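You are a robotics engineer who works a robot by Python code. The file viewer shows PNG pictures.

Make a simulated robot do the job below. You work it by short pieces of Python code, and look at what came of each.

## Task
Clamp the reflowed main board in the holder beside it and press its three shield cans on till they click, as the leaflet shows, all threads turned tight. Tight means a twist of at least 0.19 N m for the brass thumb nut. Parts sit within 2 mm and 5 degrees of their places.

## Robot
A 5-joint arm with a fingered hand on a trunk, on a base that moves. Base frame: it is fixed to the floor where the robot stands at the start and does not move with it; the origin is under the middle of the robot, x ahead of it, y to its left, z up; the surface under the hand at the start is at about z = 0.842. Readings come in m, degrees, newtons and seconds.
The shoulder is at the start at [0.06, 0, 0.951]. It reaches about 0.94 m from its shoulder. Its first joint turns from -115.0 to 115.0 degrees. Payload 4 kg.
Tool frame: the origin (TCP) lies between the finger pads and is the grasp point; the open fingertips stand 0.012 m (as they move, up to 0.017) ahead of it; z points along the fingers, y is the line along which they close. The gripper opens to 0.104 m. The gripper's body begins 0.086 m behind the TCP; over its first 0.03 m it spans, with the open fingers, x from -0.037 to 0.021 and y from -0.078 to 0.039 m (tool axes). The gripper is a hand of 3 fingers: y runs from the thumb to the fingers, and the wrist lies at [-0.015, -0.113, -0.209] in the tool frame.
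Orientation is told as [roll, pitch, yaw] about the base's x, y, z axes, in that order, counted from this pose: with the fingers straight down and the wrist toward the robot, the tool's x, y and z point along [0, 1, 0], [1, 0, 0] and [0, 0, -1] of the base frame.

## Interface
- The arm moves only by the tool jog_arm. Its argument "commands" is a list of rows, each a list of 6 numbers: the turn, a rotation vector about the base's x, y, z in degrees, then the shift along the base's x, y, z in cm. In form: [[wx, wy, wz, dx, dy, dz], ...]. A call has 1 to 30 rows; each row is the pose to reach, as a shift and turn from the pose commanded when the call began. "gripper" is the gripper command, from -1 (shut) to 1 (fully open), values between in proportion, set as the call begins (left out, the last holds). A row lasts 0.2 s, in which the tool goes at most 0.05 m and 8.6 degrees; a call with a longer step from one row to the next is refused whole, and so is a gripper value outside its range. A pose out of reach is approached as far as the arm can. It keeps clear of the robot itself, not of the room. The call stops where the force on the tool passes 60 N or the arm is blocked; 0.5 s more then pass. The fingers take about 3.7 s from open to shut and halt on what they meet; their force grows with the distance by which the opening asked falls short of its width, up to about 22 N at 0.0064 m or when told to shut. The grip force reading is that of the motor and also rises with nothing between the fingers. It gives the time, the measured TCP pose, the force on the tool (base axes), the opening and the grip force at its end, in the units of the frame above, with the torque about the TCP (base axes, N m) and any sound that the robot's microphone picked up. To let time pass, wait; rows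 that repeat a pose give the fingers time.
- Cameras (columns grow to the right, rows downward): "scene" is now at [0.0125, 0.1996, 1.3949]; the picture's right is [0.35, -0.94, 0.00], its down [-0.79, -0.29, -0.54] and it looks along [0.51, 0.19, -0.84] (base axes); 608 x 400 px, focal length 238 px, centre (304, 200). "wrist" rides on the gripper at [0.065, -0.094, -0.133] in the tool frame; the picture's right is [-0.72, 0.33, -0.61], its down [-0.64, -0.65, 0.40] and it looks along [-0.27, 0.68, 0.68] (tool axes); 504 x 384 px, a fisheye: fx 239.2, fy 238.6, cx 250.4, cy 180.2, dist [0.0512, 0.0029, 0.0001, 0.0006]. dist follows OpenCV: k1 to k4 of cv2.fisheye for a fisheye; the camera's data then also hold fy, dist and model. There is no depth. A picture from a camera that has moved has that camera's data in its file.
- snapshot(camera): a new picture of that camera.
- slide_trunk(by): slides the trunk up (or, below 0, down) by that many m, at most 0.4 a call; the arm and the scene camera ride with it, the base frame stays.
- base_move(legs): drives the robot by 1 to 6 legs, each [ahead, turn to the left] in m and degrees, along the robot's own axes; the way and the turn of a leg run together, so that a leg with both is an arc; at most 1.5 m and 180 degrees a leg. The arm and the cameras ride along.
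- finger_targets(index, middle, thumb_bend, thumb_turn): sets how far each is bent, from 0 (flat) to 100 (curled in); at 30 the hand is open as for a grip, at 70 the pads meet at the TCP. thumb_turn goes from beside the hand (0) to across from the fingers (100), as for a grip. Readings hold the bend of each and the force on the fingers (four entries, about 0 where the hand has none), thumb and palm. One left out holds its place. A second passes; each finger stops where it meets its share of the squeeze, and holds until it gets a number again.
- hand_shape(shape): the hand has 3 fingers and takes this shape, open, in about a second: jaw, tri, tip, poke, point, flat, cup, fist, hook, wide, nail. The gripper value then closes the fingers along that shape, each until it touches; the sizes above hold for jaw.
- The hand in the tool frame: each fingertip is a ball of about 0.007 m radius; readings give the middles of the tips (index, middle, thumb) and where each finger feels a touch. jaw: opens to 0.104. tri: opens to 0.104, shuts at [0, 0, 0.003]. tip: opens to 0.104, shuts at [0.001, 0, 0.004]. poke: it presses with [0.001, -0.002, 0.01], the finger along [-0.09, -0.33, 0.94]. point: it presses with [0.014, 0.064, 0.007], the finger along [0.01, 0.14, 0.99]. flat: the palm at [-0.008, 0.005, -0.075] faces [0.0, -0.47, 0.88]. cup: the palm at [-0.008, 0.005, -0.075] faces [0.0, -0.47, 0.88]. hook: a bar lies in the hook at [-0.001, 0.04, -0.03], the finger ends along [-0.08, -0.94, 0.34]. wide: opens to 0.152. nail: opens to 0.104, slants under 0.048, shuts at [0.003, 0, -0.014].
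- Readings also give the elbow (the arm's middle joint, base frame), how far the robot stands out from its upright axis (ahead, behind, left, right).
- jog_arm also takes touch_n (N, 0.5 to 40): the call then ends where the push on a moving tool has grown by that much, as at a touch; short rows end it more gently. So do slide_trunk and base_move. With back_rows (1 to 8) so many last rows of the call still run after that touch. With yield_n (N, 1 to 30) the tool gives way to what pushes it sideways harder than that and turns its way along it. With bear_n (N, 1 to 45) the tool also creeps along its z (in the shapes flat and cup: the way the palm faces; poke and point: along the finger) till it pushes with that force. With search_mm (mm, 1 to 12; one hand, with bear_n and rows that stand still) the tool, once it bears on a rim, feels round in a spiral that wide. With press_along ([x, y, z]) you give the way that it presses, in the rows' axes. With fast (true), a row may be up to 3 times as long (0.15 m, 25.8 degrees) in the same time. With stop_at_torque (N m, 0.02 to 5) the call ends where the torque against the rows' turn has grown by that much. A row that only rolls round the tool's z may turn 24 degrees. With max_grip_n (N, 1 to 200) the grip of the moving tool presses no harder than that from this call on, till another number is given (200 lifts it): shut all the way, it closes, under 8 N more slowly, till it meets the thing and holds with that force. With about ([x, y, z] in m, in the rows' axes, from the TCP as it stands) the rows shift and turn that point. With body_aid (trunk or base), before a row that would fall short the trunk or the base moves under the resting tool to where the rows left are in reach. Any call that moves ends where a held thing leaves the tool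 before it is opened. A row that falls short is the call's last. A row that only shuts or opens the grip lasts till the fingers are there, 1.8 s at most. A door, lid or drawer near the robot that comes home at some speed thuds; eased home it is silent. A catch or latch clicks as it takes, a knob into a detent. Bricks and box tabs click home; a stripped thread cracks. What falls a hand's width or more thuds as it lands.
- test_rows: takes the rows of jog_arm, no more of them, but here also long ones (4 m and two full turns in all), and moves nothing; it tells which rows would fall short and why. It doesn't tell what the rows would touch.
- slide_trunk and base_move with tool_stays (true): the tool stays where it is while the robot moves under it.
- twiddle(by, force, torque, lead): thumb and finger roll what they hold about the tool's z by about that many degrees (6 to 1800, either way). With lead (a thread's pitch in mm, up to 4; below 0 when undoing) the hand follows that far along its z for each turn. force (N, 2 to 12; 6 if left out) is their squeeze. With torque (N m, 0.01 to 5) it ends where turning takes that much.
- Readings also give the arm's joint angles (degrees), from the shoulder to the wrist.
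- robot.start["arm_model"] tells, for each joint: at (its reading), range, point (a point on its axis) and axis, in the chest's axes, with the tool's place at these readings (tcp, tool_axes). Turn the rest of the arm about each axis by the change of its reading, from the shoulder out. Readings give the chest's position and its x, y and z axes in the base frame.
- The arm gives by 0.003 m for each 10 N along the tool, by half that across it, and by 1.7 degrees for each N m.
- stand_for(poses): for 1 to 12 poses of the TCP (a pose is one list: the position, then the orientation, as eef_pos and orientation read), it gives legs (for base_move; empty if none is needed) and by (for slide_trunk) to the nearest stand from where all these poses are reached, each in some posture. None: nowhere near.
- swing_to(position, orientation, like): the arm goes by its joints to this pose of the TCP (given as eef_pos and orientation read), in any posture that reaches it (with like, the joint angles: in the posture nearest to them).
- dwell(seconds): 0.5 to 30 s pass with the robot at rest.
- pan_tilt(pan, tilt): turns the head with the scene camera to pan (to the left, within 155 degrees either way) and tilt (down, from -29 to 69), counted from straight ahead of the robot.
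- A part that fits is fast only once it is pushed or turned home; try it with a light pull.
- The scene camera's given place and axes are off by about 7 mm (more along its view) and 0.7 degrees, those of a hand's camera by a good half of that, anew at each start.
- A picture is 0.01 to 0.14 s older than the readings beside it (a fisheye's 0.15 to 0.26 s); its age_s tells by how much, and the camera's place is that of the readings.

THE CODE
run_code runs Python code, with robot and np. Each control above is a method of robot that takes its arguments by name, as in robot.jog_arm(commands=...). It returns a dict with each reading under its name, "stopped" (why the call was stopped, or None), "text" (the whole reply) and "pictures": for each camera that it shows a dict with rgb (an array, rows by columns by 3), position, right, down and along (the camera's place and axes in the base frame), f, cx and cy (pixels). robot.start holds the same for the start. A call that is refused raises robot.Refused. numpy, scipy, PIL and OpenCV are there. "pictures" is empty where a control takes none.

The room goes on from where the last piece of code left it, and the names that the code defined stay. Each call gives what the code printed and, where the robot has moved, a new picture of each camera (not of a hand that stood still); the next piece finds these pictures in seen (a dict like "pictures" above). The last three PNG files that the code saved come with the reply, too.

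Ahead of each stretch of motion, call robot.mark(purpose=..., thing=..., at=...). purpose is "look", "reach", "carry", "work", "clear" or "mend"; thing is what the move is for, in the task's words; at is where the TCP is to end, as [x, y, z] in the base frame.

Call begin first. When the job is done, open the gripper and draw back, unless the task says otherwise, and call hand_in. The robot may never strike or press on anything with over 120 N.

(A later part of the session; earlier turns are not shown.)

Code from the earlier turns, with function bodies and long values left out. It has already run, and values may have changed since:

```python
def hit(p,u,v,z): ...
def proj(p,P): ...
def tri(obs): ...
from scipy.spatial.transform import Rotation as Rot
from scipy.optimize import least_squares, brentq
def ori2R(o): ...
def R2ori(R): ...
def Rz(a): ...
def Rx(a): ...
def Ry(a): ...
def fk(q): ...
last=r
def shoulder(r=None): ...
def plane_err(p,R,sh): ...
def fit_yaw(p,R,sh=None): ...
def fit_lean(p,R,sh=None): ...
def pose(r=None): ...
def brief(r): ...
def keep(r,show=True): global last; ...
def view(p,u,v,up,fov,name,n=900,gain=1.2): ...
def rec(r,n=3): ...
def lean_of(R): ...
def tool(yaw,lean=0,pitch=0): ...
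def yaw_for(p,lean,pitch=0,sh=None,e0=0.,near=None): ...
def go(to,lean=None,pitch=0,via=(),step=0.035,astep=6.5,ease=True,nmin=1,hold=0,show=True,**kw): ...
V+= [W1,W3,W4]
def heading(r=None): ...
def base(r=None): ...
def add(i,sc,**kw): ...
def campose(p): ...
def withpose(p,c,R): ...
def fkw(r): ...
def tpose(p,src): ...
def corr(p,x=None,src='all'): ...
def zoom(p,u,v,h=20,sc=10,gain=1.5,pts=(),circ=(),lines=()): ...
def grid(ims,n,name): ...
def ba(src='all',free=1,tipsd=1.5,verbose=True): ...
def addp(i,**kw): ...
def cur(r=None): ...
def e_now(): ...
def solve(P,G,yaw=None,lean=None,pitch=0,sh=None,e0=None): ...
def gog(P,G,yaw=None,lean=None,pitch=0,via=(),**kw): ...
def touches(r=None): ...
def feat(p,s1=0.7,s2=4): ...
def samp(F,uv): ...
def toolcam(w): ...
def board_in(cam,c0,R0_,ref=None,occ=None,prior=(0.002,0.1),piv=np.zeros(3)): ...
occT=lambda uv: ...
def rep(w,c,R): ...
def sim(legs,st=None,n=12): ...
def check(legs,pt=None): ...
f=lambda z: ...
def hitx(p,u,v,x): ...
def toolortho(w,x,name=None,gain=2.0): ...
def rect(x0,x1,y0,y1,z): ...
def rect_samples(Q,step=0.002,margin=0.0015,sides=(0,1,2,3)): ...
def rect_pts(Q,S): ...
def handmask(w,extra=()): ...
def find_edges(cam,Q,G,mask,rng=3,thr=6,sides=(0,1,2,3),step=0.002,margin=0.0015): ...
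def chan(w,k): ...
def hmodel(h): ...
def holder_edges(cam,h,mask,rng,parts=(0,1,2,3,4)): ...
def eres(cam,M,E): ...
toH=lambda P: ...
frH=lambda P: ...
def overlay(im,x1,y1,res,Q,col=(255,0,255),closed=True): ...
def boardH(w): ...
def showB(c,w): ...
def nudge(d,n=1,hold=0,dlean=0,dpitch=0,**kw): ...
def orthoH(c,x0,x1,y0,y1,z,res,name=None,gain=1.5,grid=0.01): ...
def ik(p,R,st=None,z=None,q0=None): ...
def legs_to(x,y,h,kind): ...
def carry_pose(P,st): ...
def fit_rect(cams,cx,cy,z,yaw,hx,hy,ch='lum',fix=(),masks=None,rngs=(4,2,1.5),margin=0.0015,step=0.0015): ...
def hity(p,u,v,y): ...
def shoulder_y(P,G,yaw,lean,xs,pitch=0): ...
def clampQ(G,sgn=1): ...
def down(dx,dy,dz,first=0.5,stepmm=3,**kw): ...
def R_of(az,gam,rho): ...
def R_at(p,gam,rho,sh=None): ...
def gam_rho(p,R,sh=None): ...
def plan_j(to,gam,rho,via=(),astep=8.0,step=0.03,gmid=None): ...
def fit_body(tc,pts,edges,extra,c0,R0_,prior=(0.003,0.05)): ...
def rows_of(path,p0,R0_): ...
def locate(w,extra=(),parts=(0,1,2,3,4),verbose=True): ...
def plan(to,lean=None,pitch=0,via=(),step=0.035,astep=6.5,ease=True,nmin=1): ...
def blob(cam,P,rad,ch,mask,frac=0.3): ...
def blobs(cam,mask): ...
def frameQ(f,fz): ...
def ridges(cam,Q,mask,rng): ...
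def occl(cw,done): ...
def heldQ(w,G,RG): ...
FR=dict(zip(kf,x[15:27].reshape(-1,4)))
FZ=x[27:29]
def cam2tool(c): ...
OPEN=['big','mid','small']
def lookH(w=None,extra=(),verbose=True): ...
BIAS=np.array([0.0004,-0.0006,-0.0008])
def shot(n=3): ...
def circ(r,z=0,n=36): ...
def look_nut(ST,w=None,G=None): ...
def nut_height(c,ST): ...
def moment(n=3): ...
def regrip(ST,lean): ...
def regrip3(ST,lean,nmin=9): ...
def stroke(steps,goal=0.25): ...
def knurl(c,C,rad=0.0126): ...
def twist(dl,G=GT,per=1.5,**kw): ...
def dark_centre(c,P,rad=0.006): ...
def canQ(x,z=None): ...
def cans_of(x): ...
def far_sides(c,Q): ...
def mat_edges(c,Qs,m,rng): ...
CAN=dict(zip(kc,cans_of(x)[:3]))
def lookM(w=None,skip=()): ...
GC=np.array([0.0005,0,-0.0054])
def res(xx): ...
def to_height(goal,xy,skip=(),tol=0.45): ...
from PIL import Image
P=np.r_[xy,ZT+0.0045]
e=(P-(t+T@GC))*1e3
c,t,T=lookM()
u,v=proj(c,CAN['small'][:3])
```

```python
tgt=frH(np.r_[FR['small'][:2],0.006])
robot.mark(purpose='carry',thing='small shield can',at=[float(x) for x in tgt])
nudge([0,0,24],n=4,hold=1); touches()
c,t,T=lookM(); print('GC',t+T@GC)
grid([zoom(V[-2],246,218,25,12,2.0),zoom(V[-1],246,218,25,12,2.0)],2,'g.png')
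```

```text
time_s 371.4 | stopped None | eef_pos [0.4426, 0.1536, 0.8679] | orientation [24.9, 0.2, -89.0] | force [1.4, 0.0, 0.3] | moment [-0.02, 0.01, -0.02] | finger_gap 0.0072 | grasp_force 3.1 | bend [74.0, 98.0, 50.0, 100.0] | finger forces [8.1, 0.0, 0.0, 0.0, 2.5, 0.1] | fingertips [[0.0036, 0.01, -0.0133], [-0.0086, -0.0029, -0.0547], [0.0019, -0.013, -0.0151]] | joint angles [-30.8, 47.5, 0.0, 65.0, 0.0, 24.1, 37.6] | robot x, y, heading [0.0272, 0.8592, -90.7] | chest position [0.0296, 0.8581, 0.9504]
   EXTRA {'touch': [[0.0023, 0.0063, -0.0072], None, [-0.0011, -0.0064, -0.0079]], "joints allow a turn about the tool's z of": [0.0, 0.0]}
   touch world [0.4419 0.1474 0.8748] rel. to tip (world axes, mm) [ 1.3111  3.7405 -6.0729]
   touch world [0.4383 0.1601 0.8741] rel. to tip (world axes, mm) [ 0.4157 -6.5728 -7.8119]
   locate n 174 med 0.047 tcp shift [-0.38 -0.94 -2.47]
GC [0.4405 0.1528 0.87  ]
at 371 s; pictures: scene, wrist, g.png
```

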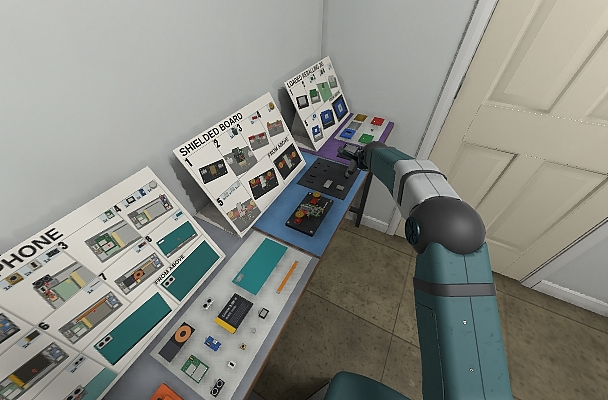

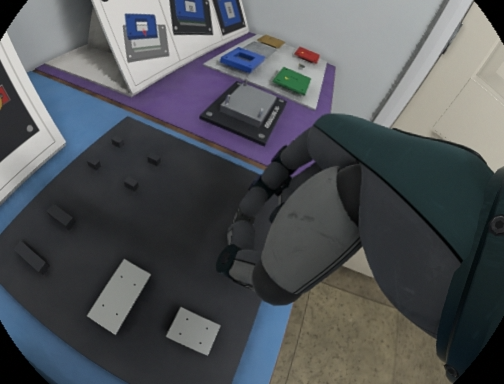

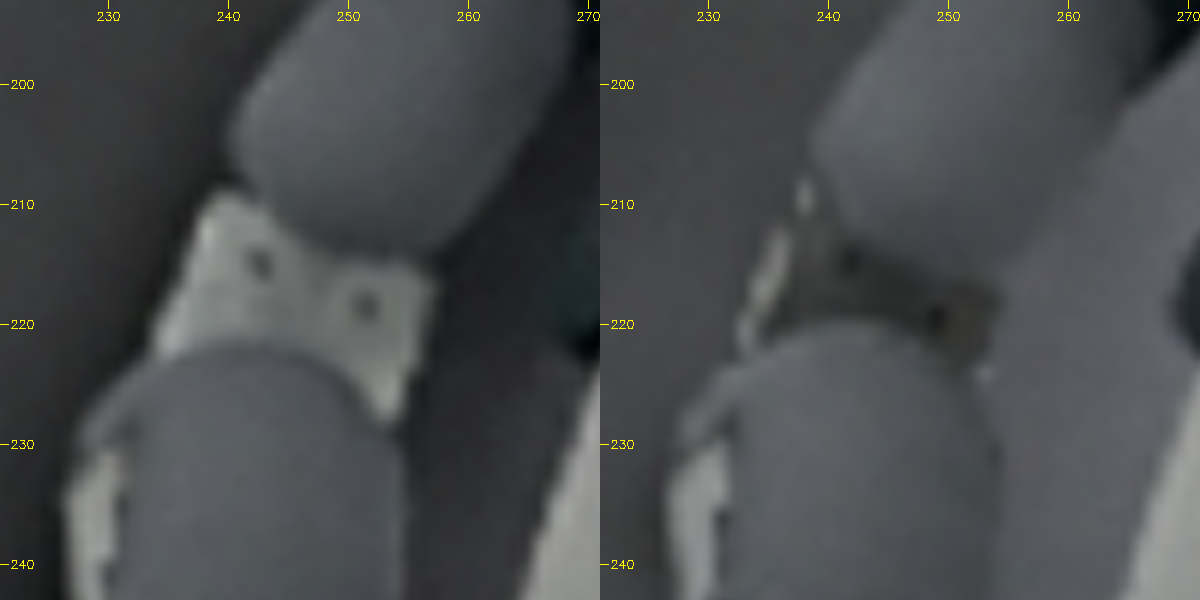

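```python
w=shot(14); tc=toolcam(w)
def dot(w,u,v,h=2):
    G=np.asarray(w['rgb'],float).mean(2); ui,vi=int(round(u)),int(round(v)); Pp=G[vi-h:vi+h+1,ui-h:ui+h+1]; yy,xx=np.mgrid[vi-h:vi+h+1,ui-h:ui+h+1]
    so=least_squares(lambda x:(x[2]+x[4]*(xx-u)+x[5]*(yy-v)-x[3]*np.exp(-((xx-x[0])**2+(yy-x[1])**2)/(2*0.65**2))-Pp).ravel(),[u,v,np.median(Pp),np.median(Pp)-Pp.min(),0,0],loss='soft_l1',f_scale=3)
    return so.x[:2]
c0=lookM(V[72])[0]
for u,v in((243,213.5),(251.7,217.7),(239.4,221.6),(248.3,225.5)):
    q=dot(V[72],u,v); print(q,(hit(c0,q[0],q[1],0.8573)-CAN['small'][:3])@Rz(1.15)*1e3)
for k in('mid','big'):
    x=CAN[k]
    for a,b in((1,1),(1,-1),(-1,1),(-1,-1)):
        q0=proj(c0,x[:3]+Rz(1.15)@[a*x[4]/2,b*x[5]/2,0]); q=dot(V[72],*q0); print(k,q-q0,(hit(c0,q[0],q[1],0.8573)-x[:3])@Rz(1.15)*1e3)
Image.fromarray(zoom(w,244,216,16,28,2.6)).save('g.png')
```

```text
   locate n 166 med 0.045 tcp shift [-0.74 -0.68  0.99]
[242.9678 213.4602] [ 3.386  -3.6546 -0.0327]
[251.6566 217.6618] [-2.8168 -3.4643 -0.0327]
[239.4283 221.6297] [ 3.2482  3.1622 -0.0327]
[248.4368 225.4394] [-2.8749  2.9769 -0.0327]
mid [ 0.5187 -0.3785] [ 6.2471  4.6014 -0.0327]
mid [0.2118 0.5382] [ 6.1803 -4.6876 -0.0327]
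mid [ 0.0905 -0.5008] [-6.3345  4.6368 -0.0327]
mid [-0.4701  0.0882] [-6.1963 -4.7517 -0.0327]
big [ 0.4542 -0.1406] [ 4.8935 10.305  -0.0327]
big [-0.0232  0.3617] [  4.9507 -10.3286  -0.0327]
big [-0.5145 -0.6494] [-4.6322 10.3612 -0.0327]
big [-0.8396 -0.3181] [ -4.5535 -10.4191  -0.0327]
at 371 s; pictures: g.png
```

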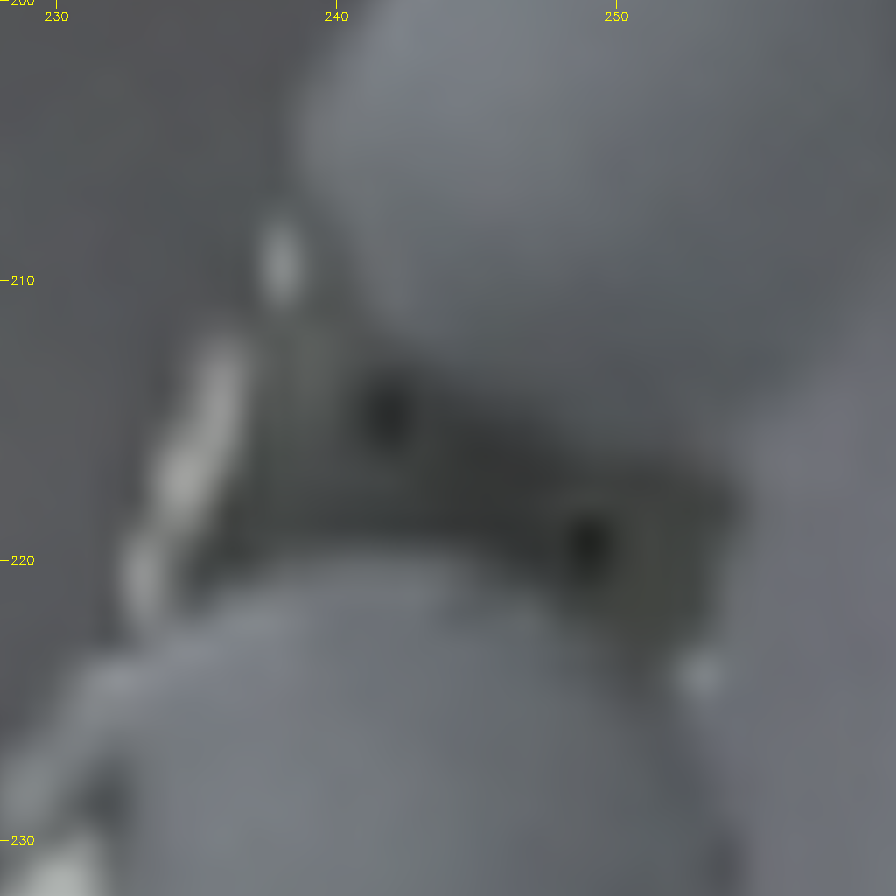

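```python
d1=dot(w,241.8,214.8); d2=dot(w,249,219.4); print(d1,d2)
m_=1e-3
pts=[(np.array([3.1,3.3,0])*m_,d1),(np.array([-3.1,3.3,0])*m_,d2),(np.array([-6.5,7,0])*m_,np.array([255.0,217.2]))]
Ed=lambda x,z:(np.array([x,-7,z])*m_,np.array([x,7,z])*m_)
edges=[Ed(-6.5,0)+(np.array([253.4,221.5]),),Ed(6.5,0)+(np.array([236.9,214]),),Ed(6.5,0)+(np.array([234.2,221]),),Ed(6.5,1.5)+(np.array([234.9,213.5]),),Ed(6.5,1.5)+(np.array([232.3,220]),)]
for l0 in (0,-12):
    cc,RR=fit_body(tc,pts,edges,lambda c,R:[(c[1]-(-0.0008-0.0006))/0.0007],np.array([0,0,-0.008]),Ry(l0),prior=(0.01,0.3))
    print(cc,Rot.from_matrix(RR).as_rotvec(degrees=True))
print(BIAS)
Qc=cc+rect(-0.0065,0.0065,-0.007,0.007,0)@RR.T
Image.fromarray(zoom(w,244,216,16,28,2.6,lines=[proj(tc,Qc),proj(tc,Qc+RR[:,2]*0.0015)])).save('g.png')
# pose before lift, for comparison
c,t,T=lookM(V[73]); print((CAN['small'][:3]+[0,0.001,0]-t)@T)
```

```text
[241.715  214.6046] [249.071  219.4885]
res [-0.2 -0.2 -0.1 -0.3 -0.4 -0.   0.7  1.1  2.1 -2.6 -1.9 -0.6  0.2 -0.2 -0.4 -0.5 -0.1 -0.3]
[ 0.002  -0.0018 -0.0118] [-8.3977 -1.0244 -5.9504]
res [-0.2 -0.2 -0.1 -0.3 -0.4 -0.   0.7  1.1  2.1 -2.6 -2.  -0.6  0.2 -0.2 -0.4 -0.5  0.6 -0.3]
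[ 0.002  -0.0018 -0.0118] [-7.9537 -1.3639 -5.878 ]
[ 0.0004 -0.0006 -0.0008]
   locate n 165 med 0.048 tcp shift [-0.26 -0.76 -0.12]
[ 0.0021 -0.0024 -0.014 ]
at 371 s; pictures: g.png
```

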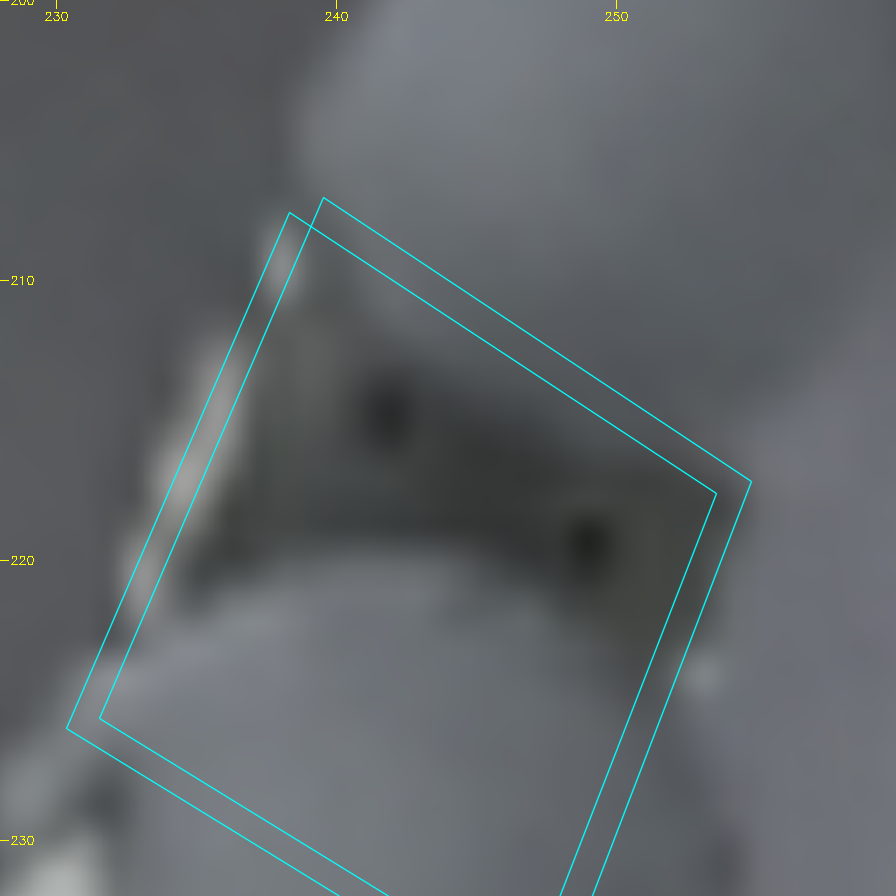

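```python
edges2=[Ed(-6.5,0)+(np.array([253.4,221.5]),),Ed(6.5,0.9)+(np.array([235.9,214]),),Ed(6.5,0.9)+(np.array([233.1,220.6]),),Ed(6.5,0.9)+(np.array([238,209.5]),),Ed(6.5,0.9)+(np.array([234.5,217.2]),)]
for sg in (1,4,10):
    cc,RR=fit_body(tc,pts,edges2,lambda c,R:[(c[1]-(-0.0008-0.0006))/0.0007,np.degrees(R[2,1])/sg],np.array([0,0,-0.010]),Ry(0),prior=(0.01,0.5))
    print(sg,cc,Rot.from_matrix(RR).as_rotvec(degrees=True))
for th in(-25,-10,0,5,10):
    R_=Ry(th); print(th,proj(tc,cc+R_@pts[1][0])-proj(tc,cc+R_@pts[0][0]))
print(dot(V[73],251.6,218.6)-dot(V[73],242.6,215))
```

```text
res [-0.3 -0.4  0.4 -0.4 -0.3  0.8 -0.3 -0.  -0.2  0.7 -0.2  0.2 -0.2  0.2 -0.1 -0.2 -0.  -0.2 -0.1]
1 [ 0.0017 -0.0013 -0.0116] [-0.3952 -5.9291 -3.3374]
res [-0.3 -0.3  0.3 -0.3 -0.2  0.6 -0.2 -0.1 -0.1  0.5 -0.2  0.1 -0.6  0.2 -0.1 -0.1 -0.1 -0.2 -0.1]
4 [ 0.0017 -0.0013 -0.0115] [-2.7149 -5.0176 -3.9348]
res [-0.2 -0.1  0.2 -0.2 -0.   0.4  0.  -0.2  0.   0.3 -0.2  0.  -0.6  0.2 -0.1 -0.1 -0.2 -0.1 -0.2]
10 [ 0.0017 -0.0014 -0.0113] [-6.2135 -3.7428 -4.8266]
-25 [8.6689 3.934 ]
-10 [7.7853 5.0538]
0 [6.8964 5.6129]
5 [6.3714 5.8294]
10 [5.7979 6.0016]
[8.9543 3.8025]
at 371 s; pictures: none, as the robot has not moved
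```

```python
GS=np.array([0.0015,-0.001,-0.0105]); RS=Rot.from_rotvec([-1.5,-5.3,-3.7],degrees=True).as_matrix()
Rt=tool(1.32,0)@RS.T; ys,ps,ls=lean_of(Rt); print(ys,ps,ls)
Pt=frH(np.r_[FR['small'][:2],0.006])
hd=heading(); sh=shoulder()
for _ in range(3):
    xs=sh[0]+np.cos(np.radians(hd))*(sh[1]-0.35); ysh=shoulder_y(Pt,GS,ys,ls,xs,0)
print('shoulder',sh,'->',xs,ysh,'e_now',e_now())
dist=(sh[1]-ysh); legs=[[float(dist),0.0]]; st=sim(legs)[-1]; print(legs,st)
Tt=Pt-tool(ys,ls)@GS; print(Tt, ik(Tt,tool(ys,ls),st))
Pc=carry_pose(np.r_[Tt[:2],0.915],st); print(Pc); check(legs,Pc)
p,R=cur()
rows=plan(Pc,ls,0,via=[p+[0,0.03,0.075],np.array([0.47,0.45,0.935])],step=0.036,astep=6.5); print(len(rows))
print(robot.test_rows(commands=[[float(x) for x in q] for q in rows])['text'][:400])
print(np.round(np.array(rows)[:,3:]/100+p,3))
```

```text
-2.3063912386007503 1.6678230440896917 5.249343011648316
shoulder [0.029  0.7981 0.9504] -> 0.02441709950578839 0.31435174145922806 e_now 0.0003366728945064922
[[0.4837542585407719, 0.0]] [  0.0247   0.3744 -90.5845]
[0.4744 0.371  0.86  ] (array([-95.2,   3.2, 131. ,   8.5,   8.7]), np.float64(0.0))
[0.4794 0.8548 0.915 ]
end [  0.0247   0.3744 -90.5845] hand end [0.4744 0.371  0.915 ] hand x 0.474 0.479 y 0.371 0.814 chest clear 0.108 leg clear 0.077 wall 0.458
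Traceback (most recent call last):
  File "code99", line 13, in <module>
    rows=plan(Pc,ls,0,via=[p+[0,0.03,0.075],np.array([0.47,0.45,0.935])],step=0.036,astep=6.5); print(len(rows))
  File "code56", line 19, in plan
    raise RuntimeError('no path')
RuntimeError: no path
at 371 s; pictures: none, as the robot has not moved
```

```python
via=[p+[0,0.10,0.075],np.array([0.47,0.52,0.935])]
rows=plan(Pc,ls,1.5,via=via,step=0.042,astep=7); print(len(rows))
print(robot.test_rows(commands=[[float(x) for x in q] for q in rows])['text'][:400])
print(np.round(np.array(rows)[:,3:]/100+p,3))
print(tool(0,0,10))
```

```text
24
every row is in reach
fingertips at the last pose, as now bent (base frame): [[0.49, 0.857, 0.928], [0.477, 0.841, 0.968], [0.467, 0.856, 0.93]]
[[0.443 0.161 0.872]
 [0.443 0.171 0.878]
 [0.443 0.182 0.885]
 [0.444 0.197 0.891]
 [0.445 0.214 0.897]
 [0.446 0.234 0.903]
 [0.447 0.258 0.909]
 [0.449 0.284 0.914]
 [0.451 0.313 0.918]
 [0.453 0.345 0.922]
 [0.455 0.379 0.925]
 [0.458 0.416 0.927]
 [0.46  0.455 0.928]
 [0.463 0.495 0.928]
 [0.465 0.536 0.928]
 [0.468 0.578 0.928]
 [0.47  0.619 0.926]
 [0.472 0.66  0.925]
 [0.474 0.7   0.923]
 [0.475 0.737 0.922]
 [0.477 0.772 0.92 ]
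 [0.478 0.804 0.918]
 [0.479 0.831 0.916]
 [0.479 0.855 0.915]]
[[ 0.      0.9848 -0.1736]
 [ 1.      0.      0.    ]
 [ 0.     -0.1736 -0.9848]]
at 371 s; pictures: scene, wrist
```

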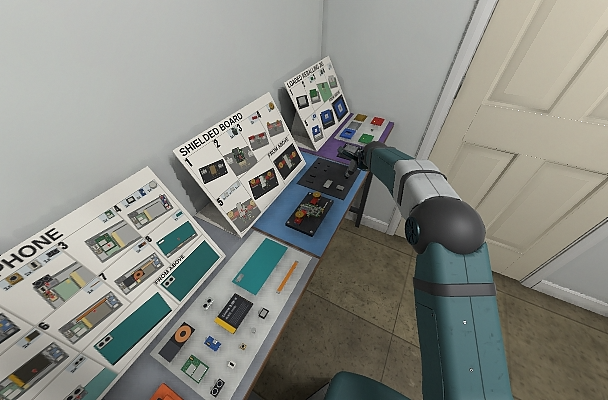

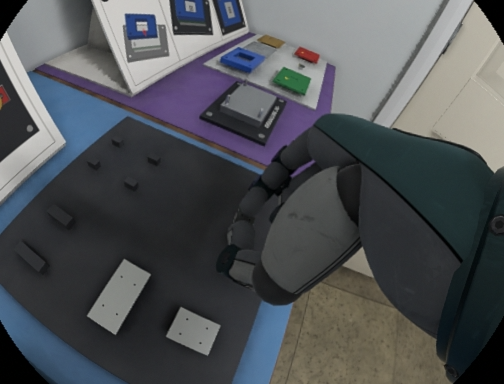

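```python
keep(robot.jog_arm(commands=[[float(x) for x in q] for q in rows])); touches()
if last['stopped'] is None and last['finger_gap']>0.004:
    keep(robot.base_move(legs=legs)); touches()
    c,t,T=lookH(); w=V[-1]
    print(toH(t+T@GS),lean_of(T))
    grid([zoom(V[75],244,216,16,20,2.6),zoom(w,244,216,16,20,2.6)],2,'g.png')
```

```text
time_s 376.8 | stopped None | eef_pos [0.4789, 0.8548, 0.9143] | orientation [5.2, 1.5, -2.6] | force [-0.3, 0.1, 0.4] | moment [-0.02, 0.0, 0.0] | finger_gap 0.0059 | grasp_force 3.0 | bend [75.0, 98.0, 50.0, 100.0] | finger forces [51.5, 0.1, 0.1, 0.1, 2.5, 0.0] | fingertips [[0.0044, 0.0081, -0.0144], [-0.0089, -0.0033, -0.0545], [0.0035, -0.0119, -0.0148]] | joint angles [-95.1, -1.8, 0.0, 125.7, 0.0, 20.4, 8.9] | robot x, y, heading [0.0272, 0.8592, -90.7] | chest position [0.0297, 0.8581, 0.9504]
   EXTRA {'touch': [[0.003, 0.0065, -0.0086], None, [0.0039, -0.0073, -0.0081]], "joints allow a turn about the tool's z of": [0.0, 0.0]}
   touch world [0.4855 0.8562 0.9226] rel. to tip (world axes, mm) [-1.8006 -0.7915 -5.8559]
   touch world [0.4718 0.8577 0.9226] rel. to tip (world axes, mm) [ 4.4541  0.8046 -6.7619]
time_s 380.0 | stopped None | eef_pos [0.4739, 0.3677, 0.9149] | orientation [5.3, 1.6, -2.7] | force [0.3, -0.5, 0.2] | moment [0.01, 0.01, 0.0] | finger_gap 0.0059 | grasp_force 2.6 | bend [75.0, 98.0, 50.0, 100.0] | finger forces [50.3, 0.1, 0.0, 0.0, 2.4, 0.0] | fingertips [[0.0044, 0.0081, -0.0144], [-0.0086, -0.0024, -0.0543], [0.0035, -0.0119, -0.0148]] | joint angles [-95.2, -1.8, 0.0, 125.7, 0.0, 20.4, 9.0] | robot x, y, heading [0.0241, 0.3744, -90.9] | chest position [0.0231, 0.3724, 0.9514]
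   EXTRA {'touch': [[0.0026, 0.0064, -0.0085], None, [0.0032, -0.0067, -0.0084]]}
   touch world [0.4795 0.3698 0.9233] rel. to tip (world axes, mm) [-1.9265 -1.1625 -5.9898]
   touch world [0.4665 0.371  0.9237] rel. to tip (world axes, mm) [ 5.0257  0.0495 -6.5444]
   locate n 242 ['sNL'] med 0.048 tcp shift [ 0.08 -0.19 -0.08]
[-0.0039 -0.0124  0.0607] (np.float64(-2.8043978282593796), np.float64(1.5130085917369631), np.float64(5.346711323995682))
at 380 s; pictures: scene, wrist, g.png
```

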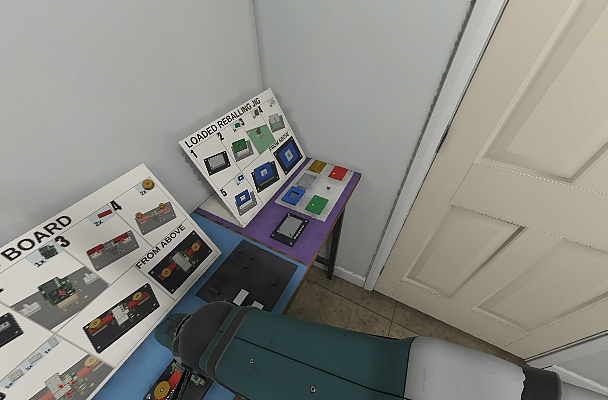

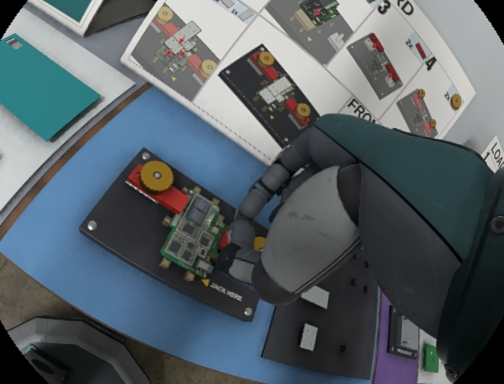

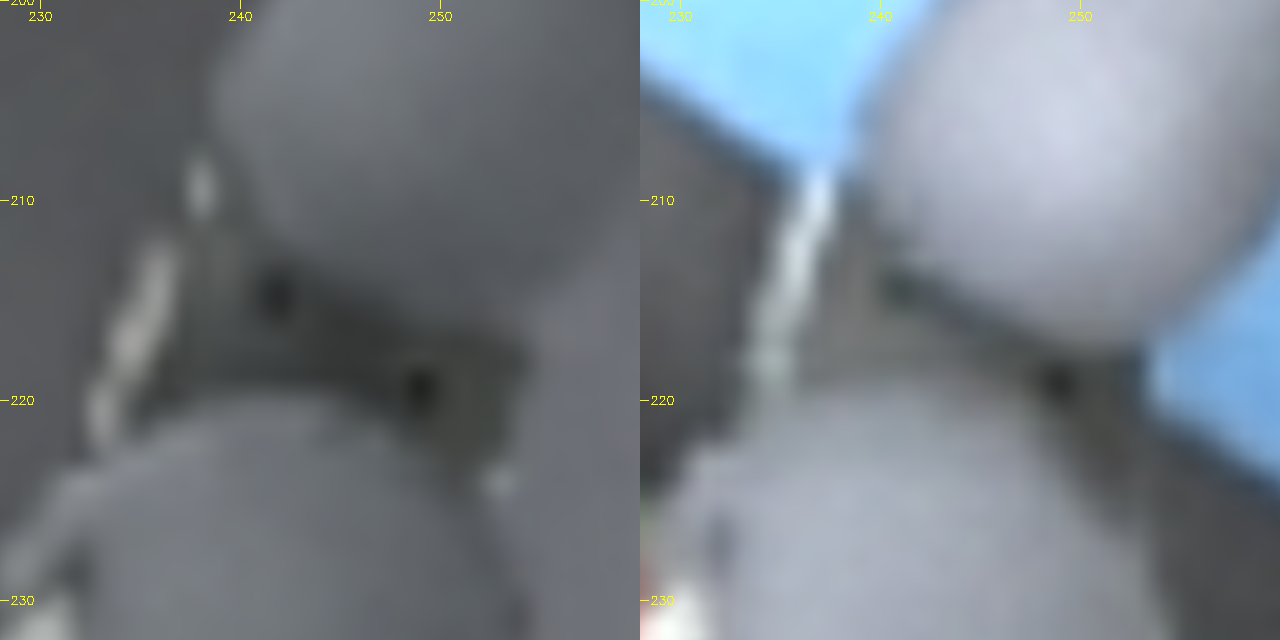

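```python
w=shot(14); tc=toolcam(w)
G=np.asarray(w['rgb'],float)[...,0]
for v in range(209,222):
    row=G[v,231:241]; k=row.argmax(); 
    if 0<k<9: print(v,round(231+k+0.5*(row[k-1]-row[k+1])/(row[k-1]-2*row[k]+row[k+1]),2),row.round())
print(dot(w,241,214.5),dot(w,248.9,219.3))
Image.fromarray(zoom(w,244,218,16,28,2.6)).save('g.png')
```

```text
209 236.96 [34. 32. 30. 27. 33. 50. 68. 47. 43. 49.]
210 236.87 [35. 33. 31. 28. 36. 56. 75. 43. 37. 45.]
211 236.67 [34. 33. 32. 30. 43. 63. 69. 41. 35. 41.]
212 236.03 [34. 33. 30. 31. 52. 72. 55. 39. 36. 36.]
213 235.88 [34. 32. 30. 32. 55. 73. 44. 37. 38. 36.]
214 235.79 [34. 32. 30. 37. 57. 68. 41. 37. 39. 32.]
215 235.49 [33. 31. 30. 46. 60. 60. 41. 39. 39. 32.]
216 235.02 [32. 30. 31. 50. 59. 50. 41. 41. 40. 38.]
217 234.82 [30. 29. 31. 49. 54. 43. 40. 41. 40. 40.]
218 234.71 [30. 30. 37. 54. 57. 45. 41. 41. 40. 39.]
219 234.85 [29. 28. 33. 47. 52. 43. 41. 43. 43. 43.]
220 235.14 [28. 28. 35. 46. 50. 48. 49. 50. 50. 50.]
221 238.38 [27. 28. 39. 48. 52. 52. 53. 54. 54. 53.]
[241.3592 214.5387] [248.7325 219.0145]
at 380 s; pictures: g.png
```

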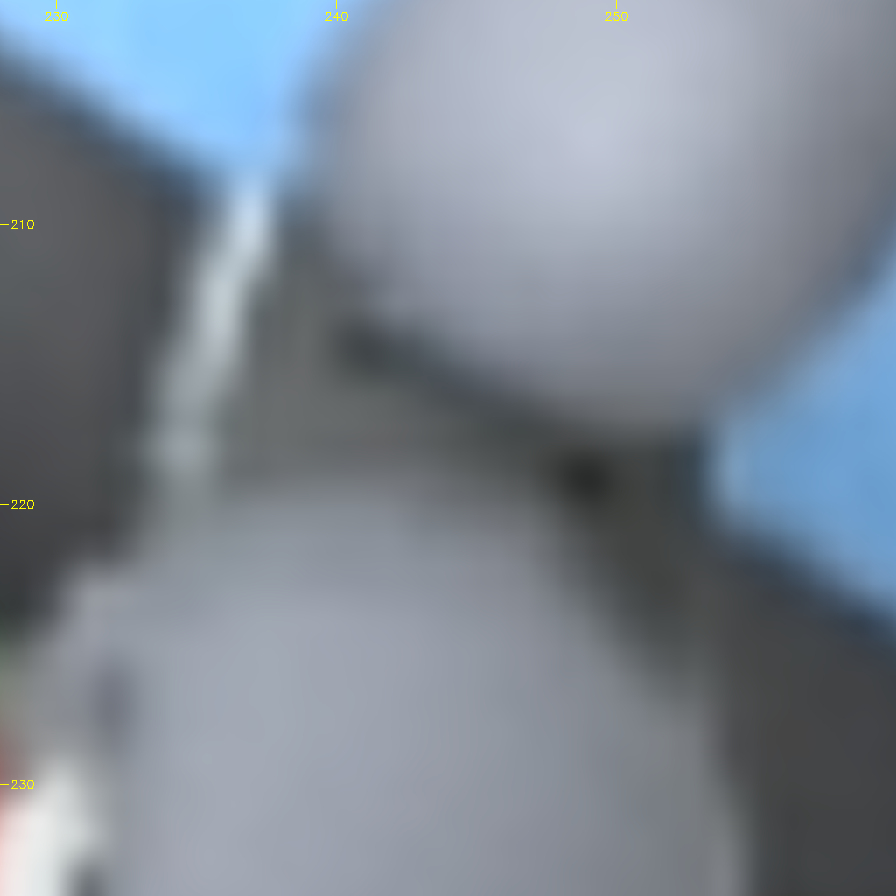

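```python
pts=[(np.array([3.1,3.3,0])*m_,np.array([241.1,214.5])),(np.array([-3.1,3.3,0])*m_,np.array([248.8,219.1]))]
edges2=[Ed(-6.5,0)+(np.array([253.5,218.5]),),Ed(-6.5,0)+(np.array([252.6,225]),),Ed(6.5,0.9)+(np.array([236.85,210]),),Ed(6.5,0.9)+(np.array([235.95,213]),),Ed(6.5,0.9)+(np.array([235.1,216]),),Ed(6.5,0.9)+(np.array([234.55,218]),)]
for sg in (1,4,10):
    cc,RR=fit_body(tc,pts,edges2,lambda c,R:[(c[1]-(-0.0013))/0.0007,np.degrees(R[2,1])/sg],np.array([0,0,-0.010]),Ry(0),prior=(0.01,0.5))
    print(sg,cc,Rot.from_matrix(RR).as_rotvec(degrees=True), lean_of(tool(1.32,0)@RR.T))
```

```text
res [-0.   0.7  0.4 -0.7 -0.7  1.1  0.1 -0.1 -0.1 -0.1 -0.1  0.2  0.2 -0.1 -0.2 -0.  -0.2 -0.3]
1 [ 0.0017 -0.0014 -0.0116] [-0.2849 -5.1189 -9.883 ] (np.float64(-8.537579721214092), np.float64(0.7232055809510418), np.float64(5.069229171480626))
res [-0.   0.6  0.3 -0.6 -0.7  1.   0.2 -0.1 -0.1 -0.2 -0.1  0.5  0.2 -0.1 -0.2  0.1 -0.2 -0.3]
4 [ 0.0017 -0.0014 -0.0117] [ 1.6961 -5.3761 -9.0816] (np.float64(-7.829360621152747), np.float64(-1.2615351360935037), np.float64(5.488742510520845))
res [ 0.   0.3  0.3 -0.3 -0.5  0.8  0.3 -0.  -0.2 -0.2 -0.   0.7  0.2 -0.1 -0.2  0.2 -0.2 -0.2]
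10 [ 0.0018 -0.0013 -0.0119] [ 6.7829 -6.0779 -6.9266] (np.float64(-5.984178012665661), np.float64(-6.384943658481432), np.float64(6.500423836592164))
at 380 s; pictures: none, as the robot has not moved
```

```python
GS=np.array([0.0015,-0.001,-0.0105]); ys,ps,ls=-7.6,1.0,5.4
sh=shoulder(); ysh=shoulder_y(Pt,GS,ys,ls,sh[0],ps); print(sh,ysh)
keep(robot.base_move(legs=[[float(sh[1]-ysh),0.0]]))
gog(frH(np.r_[FR['small'][:2],0.015]),GS,yaw=ys,pitch=ps,via=[frH(np.r_[FR['small'][:2],0.05])],nmin=7,hold=1); touches()
c,t,T=lookH(); w=V[-1]
print(toH(t+T@GS)*1e3,lean_of(T))
Image.fromarray(zoom(w,240,222,45,10,1.8,lines=[proj(c,frameQ(FR[k],FZ)) for k in OPEN])).save('g.png')
```

```text
[0.0223 0.3124 0.9514] 0.352935359001669
time_s 381.1 | stopped None | eef_pos [0.4736, 0.4099, 0.9143] | orientation [5.2, 1.6, -2.7] | force [-0.9, -0.3, -0.3] | moment [0.0, 0.0, 0.03] | finger_gap 0.0059 | grasp_force 2.6 | bend [75.0, 98.0, 50.0, 100.0] | finger forces [50.2, 0.0, 0.1, 0.0, 2.5, 0.0] | fingertips [[0.0044, 0.0081, -0.0144], [-0.0086, -0.0024, -0.0543], [0.0035, -0.0119, -0.0148]] | joint angles [-95.2, -1.8, 0.0, 125.7, 0.0, 20.4, 9.0] | robot x, y, heading [0.0265, 0.4155, -90.8] | chest position [0.0254, 0.4135, 0.9507]
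   EXTRA {'touch': [[0.0024, 0.0059, -0.0075], None, [0.0037, -0.0066, -0.0077]]}
time_s 382.8 | stopped None | eef_pos [0.4738, 0.3701, 0.8696] | orientation [5.4, 1.1, -7.6] | force [0.2, -0.5, -0.3] | moment [0.03, 0.02, 0.0] | finger_gap 0.0059 | grasp_force 3.2 | bend [75.0, 98.0, 50.0, 100.0] | finger forces [43.5, 0.0, 0.0, 0.0, 2.7, 0.0] | fingertips [[0.004, 0.0094, -0.0137], [-0.0086, -0.0024, -0.0543], [0.0035, -0.0119, -0.0148]] | joint angles [-90.4, 2.0, 0.0, 130.2, 0.0, 11.5, 9.1] | robot x, y, heading [0.0265, 0.4154, -90.8] | chest position [0.0254, 0.4131, 0.9507]
   EXTRA {'touch': [[0.0015, 0.0074, -0.0082], None, [0.0035, -0.0083, -0.0084]], "joints allow a turn about the tool's z of": [0.0, 0.0]}
   G at [0.4736 0.3711 0.8798] yaw,pitch,lean [-7.58  1.08  5.38]
   touch world [0.4819 0.3703 0.8773] rel. to tip (world axes, mm) [-2.3493 -1.6784 -5.6713]
   touch world [0.4666 0.3743 0.878 ] rel. to tip (world axes, mm) [ 3.5277  0.136  -6.4387]
   locate n 176 ['sNL'] med 0.05 tcp shift [0.15 0.57 4.42]
[-2.3509 -9.3873 19.5755] (np.float64(-7.605910658959585), np.float64(0.8987007526301826), np.float64(5.553984108737199))
at 383 s; pictures: scene, wrist, g.png
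```

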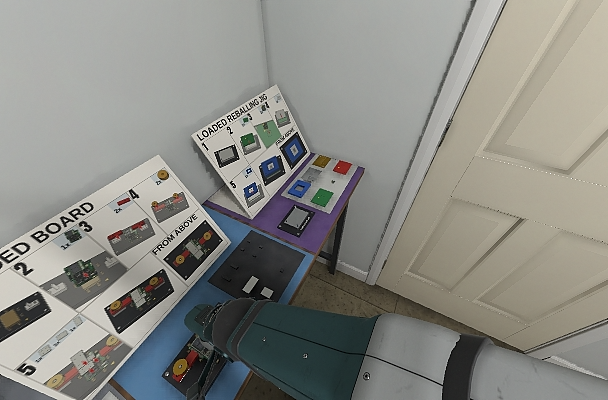

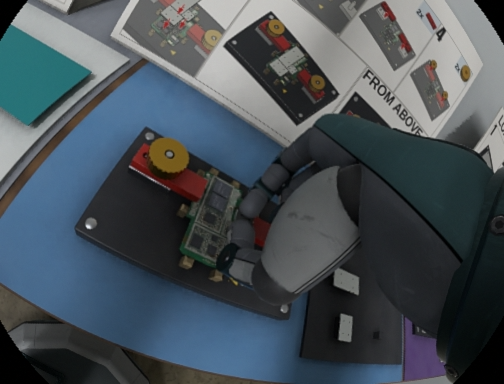

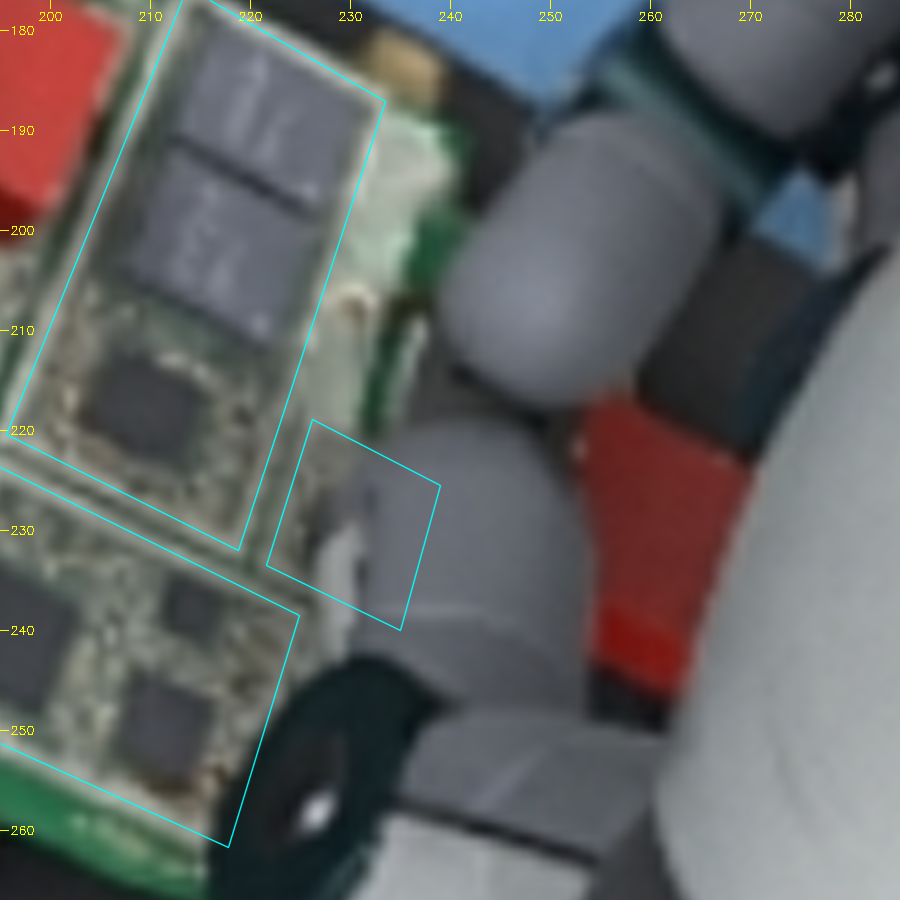

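```python
for k in range(2):
    c,t,T=lookH(); w=V[-1]; print(w.get('age_s'),toH(t+T@GS)*1e3,np.round(lean_of(T),2))
r=robot.snapshot(camera='wrist'); print(r['text'][:300]); print({k:v for k,v in r['pictures']['wrist'].items() if k!='rgb'})
```

```text
locate n 176 ['sNL'] med 0.051 tcp shift [0.17 0.58 4.43]
0.215 [-2.3341 -9.3772 19.58  ] [-7.6   0.92  5.53]
   locate n 176 ['sNL'] med 0.052 tcp shift [0.17 0.58 4.43]
0.215 [-2.3353 -9.3779 19.5857] [-7.59  0.91  5.53]
taken
{'position': array([0.3899, 0.4339, 1.0092]), 'right': array([ 0.2329, -0.8108,  0.537 ]), 'down': array([-0.7347, -0.5085, -0.4492]), 'along': array([ 0.6372, -0.29  , -0.714 ]), 'f': 239.2, 'cx': 250.4, 'cy': 180.2, 'fy': 238.6, 'dist': array([0.0512, 0.0029, 0.0001, 0.0006]), 'model': 'fisheye', 'age_s': 0.215}
at 383 s; pictures: none, as the robot has not moved
```

```python
keep(robot.dwell(seconds=0.5))
c,t,T=lookH(); w=V[-1]; print(w.get('age_s'),toH(t+T@GS)*1e3,np.round(lean_of(T),2))
Image.fromarray(zoom(w,240,222,30,15,2.0,lines=[proj(c,frameQ(FR[k],FZ)) for k in OPEN])).save('g.png')
```

```text
time_s 383.3 | stopped None | eef_pos [0.4738, 0.3701, 0.8699] | orientation [5.4, 1.1, -7.6] | force [-0.2, -0.2, -0.7] | moment [-0.02, -0.01, -0.01] | finger_gap 0.0059 | grasp_force 2.7 | bend [75.0, 98.0, 50.0, 100.0] | finger forces [43.6, 0.0, 0.1, 0.0, 2.7, 0.1] | fingertips [[0.0039, 0.0085, -0.0137], [-0.0086, -0.0024, -0.0543], [0.0035, -0.0119, -0.0148]] | joint angles [-90.3, 1.9, 0.0, 130.2, 0.0, 11.5, 9.1] | robot x, y, heading [0.0265, 0.4155, -90.8] | chest position [0.0254, 0.4131, 0.9507]
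   EXTRA {'mean force': [0.07, 0.35, -0.12], 'touch': [[0.0015, 0.0076, -0.0075], None, [0.0033, -0.0072, -0.0079]]}
   locate n 182 ['sNL'] med 0.052 tcp shift [-0.68  0.46 -0.64]
0.193 [-3.0909 -9.8746 15.0678] [-7.64  0.98  5.49]
at 383 s; pictures: scene, wrist, g.png
```

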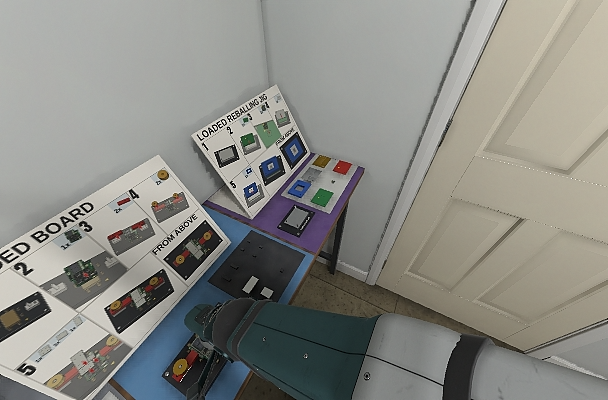

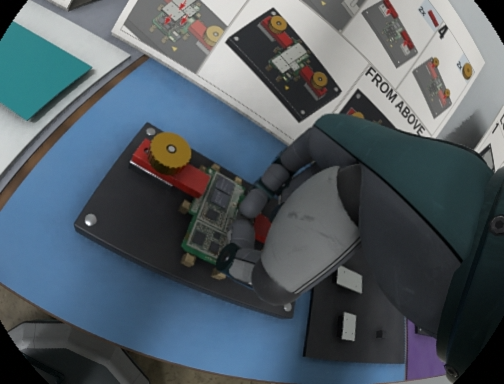

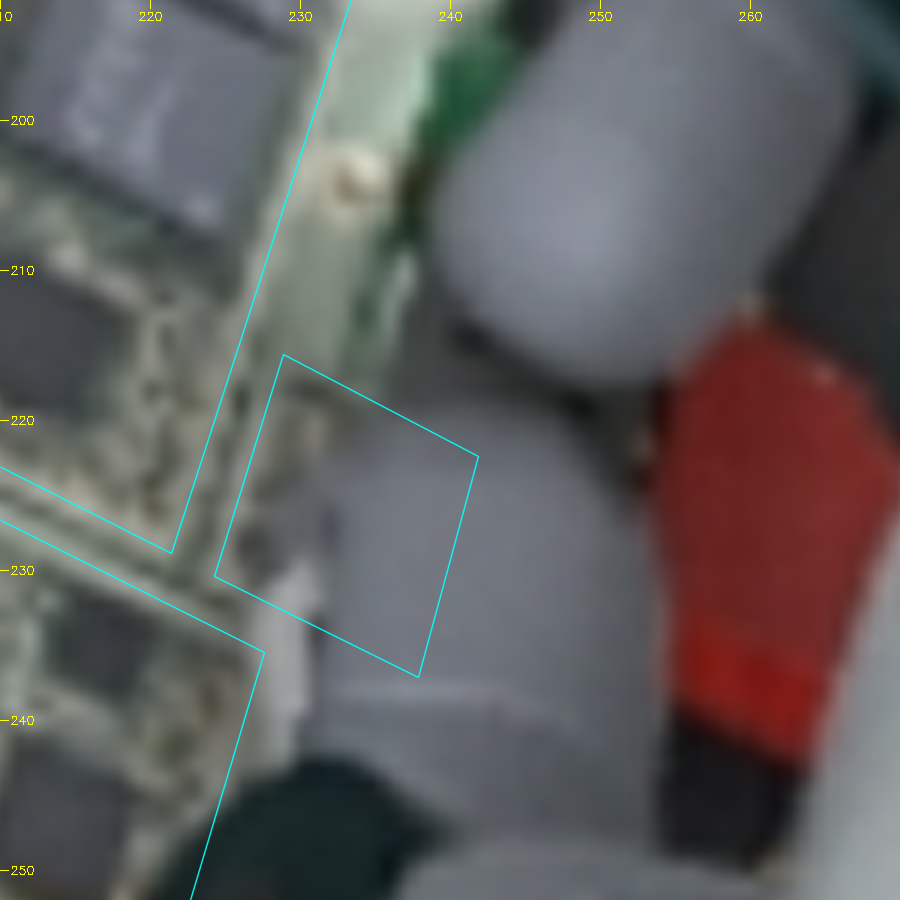

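```python
def rest():
    keep(robot.dwell(seconds=0.5),False)
down(0.5,0.4,11.5,first=3,stepmm=1.2,touch_n=1.0); touches()
rest(); c,t,T=lookH(); w=V[-1]; brief(last); print(toH(t+T@GS)*1e3,np.round(lean_of(T),2))
Image.fromarray(zoom(w,240,222,30,15,2.0,lines=[proj(c,frameQ(FR[k],FZ)) for k in OPEN])).save('g.png')
```

```text
time_s 385.4 | stopped stopped in row 8: the force on the tool changed by as much as was asked; the commanded pose now lies on the row's line, as far along as the tool got | eef_pos [0.4747, 0.3702, 0.8605] | orientation [5.4, 1.1, -7.6] | force [-0.3, 0.5, 0.2] | moment [0.03, -0.03, 0.0] | finger_gap 0.0058 | grasp_force 2.9 | bend [75.0, 98.0, 50.0, 100.0] | finger forces [44.9, 0.0, 0.1, 0.0, 2.6, 0.0] | fingertips [[0.0039, 0.0085, -0.0137], [-0.0086, -0.0024, -0.0543], [0.0031, -0.0132, -0.0159]] | joint angles [-90.4, 3.1, 0.0, 130.7, 0.0, 9.9, 9.1] | robot x, y, heading [0.0265, 0.4155, -90.8] | chest position [0.0253, 0.4131, 0.9507]
   EXTRA {'touch': [[0.0015, 0.006, -0.0084], None, [0.003, -0.0067, -0.0079]], "joints allow a turn about the tool's z of": [0.0, 0.0], 'stopped in row 8': "the force on the tool changed by as much as was asked; the commanded pose now lies on the row's line, as far along as the tool got"}
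   touch world [0.481  0.3707 0.8687] rel. to tip (world axes, mm) [-2.8272 -1.5319 -5.4553]
   touch world [0.4686 0.3739 0.8685] rel. to tip (world axes, mm) [ 6.3843 -0.1973 -8.0909]
   locate n 169 ['sNL'] med 0.051 tcp shift [-0.31  0.07 -0.28]
time_s 385.9 | stopped None | eef_pos [0.4748, 0.3701, 0.8606] | orientation [5.4, 1.1, -7.6] | force [-1.3, 0.1, -1.5] | moment [-0.01, -0.01, 0.0] | finger_gap 0.0058 | grasp_force 3.3 | bend [75.0, 98.0, 50.0, 100.0] | finger forces [45.0, 0.0, 0.0, 0.0, 2.8, 0.0] | fingertips [[0.0039, 0.0085, -0.0137], [-0.0086, -0.0024, -0.0543], [0.0031, -0.0132, -0.0159]] | joint angles [-90.4, 3.1, 0.0, 130.7, 0.0, 9.9, 9.1] | robot x, y, heading [0.0265, 0.4155, -90.8] | chest position [0.0253, 0.4131, 0.9507]
   EXTRA {'mean force': [-1.15, 0.78, 0.18], 'touch': [[0.0018, 0.0062, -0.0086], None, [0.0031, -0.0075, -0.0077]]}
[-2.3183 -9.6135  6.0609] [-7.59  0.95  5.53]
at 386 s; pictures: scene, wrist, g.png
```

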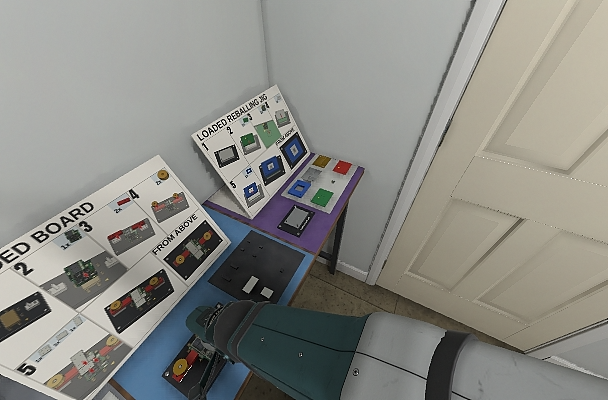

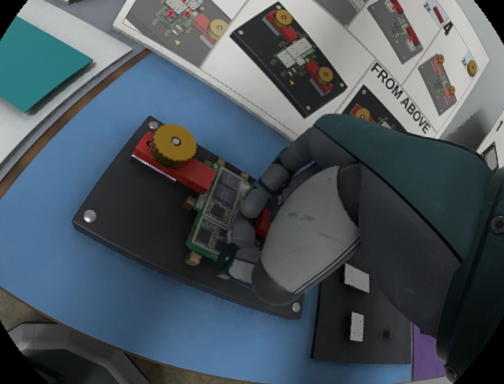

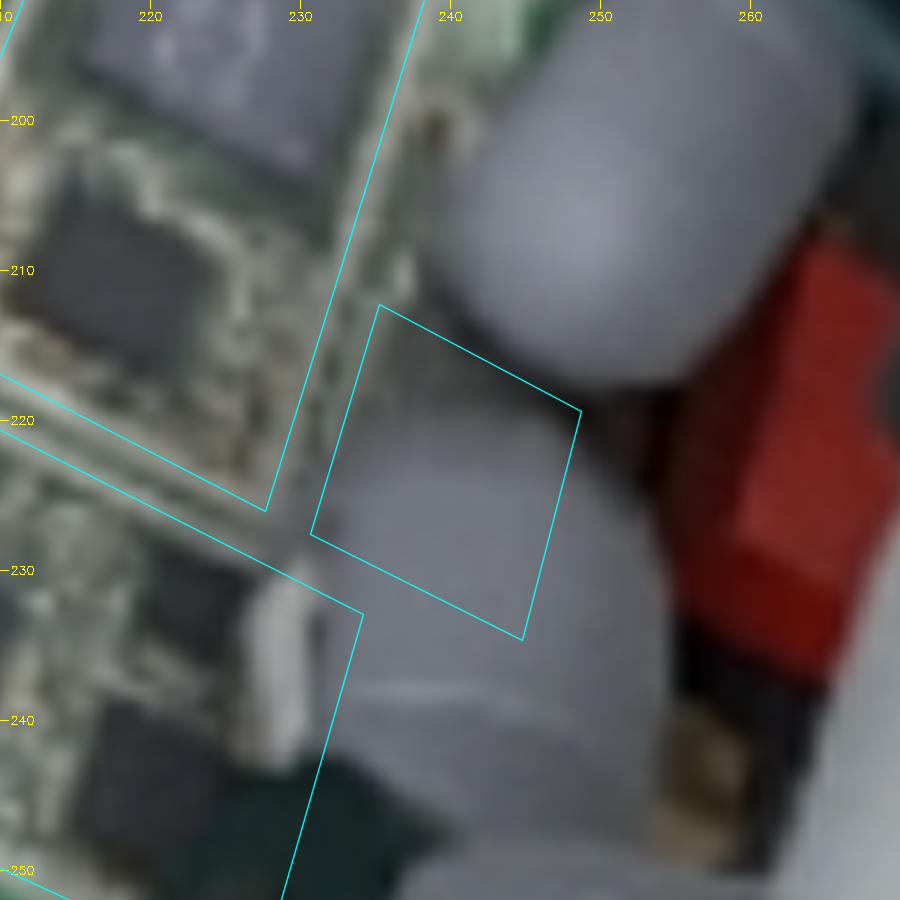

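```python
keep(robot.jog_arm(commands=[[0]*6]*4,gripper=-0.70)); touches()
c,t,T=lookH(shot(8)); w=V[-1]; print(toH(t+T@GS)*1e3,np.round(lean_of(T),2))
Image.fromarray(zoom(w,240,218,30,15,2.0,lines=[proj(c,frameQ(FR[k],FZ)) for k in OPEN])).save('g.png')
```

```text
time_s 387.6 | stopped None | eef_pos [0.475, 0.3701, 0.8606] | orientation [5.4, 1.1, -7.6] | force [0.7, 0.8, 0.5] | moment [0.01, -0.01, 0.02] | finger_gap 0.0174 | grasp_force 0.0 | bend [72.0, 93.0, 50.0, 100.0] | finger forces [31.1, 0.0, 0.0, 0.0, 0.0, 0.0] | fingertips [[0.0034, 0.0167, -0.014], [-0.0088, -0.0032, -0.047], [0.0027, -0.016, -0.0143]] | joint angles [-90.4, 3.1, 0.0, 130.6, 0.0, 9.9, 9.1] | robot x, y, heading [0.0265, 0.4155, -90.8] | chest position [0.0254, 0.4131, 0.9507]
   EXTRA {'mean force': [-0.42, -0.09, 0.08], 'touch': [[0.0016, 0.0136, -0.0069], None, None], "joints allow a turn about the tool's z of": [0.0, 0.0]}
   touch world [0.4891 0.3699 0.8674] rel. to tip (world axes, mm) [-3.346  -0.6889 -7.1826]
   locate n 183 ['sNL'] med 0.054 tcp shift [-0.63  0.04 -0.69]
[-2.1137 -9.6501  5.9695] [-7.6   0.96  5.55]
at 388 s; pictures: scene, wrist, g.png
```

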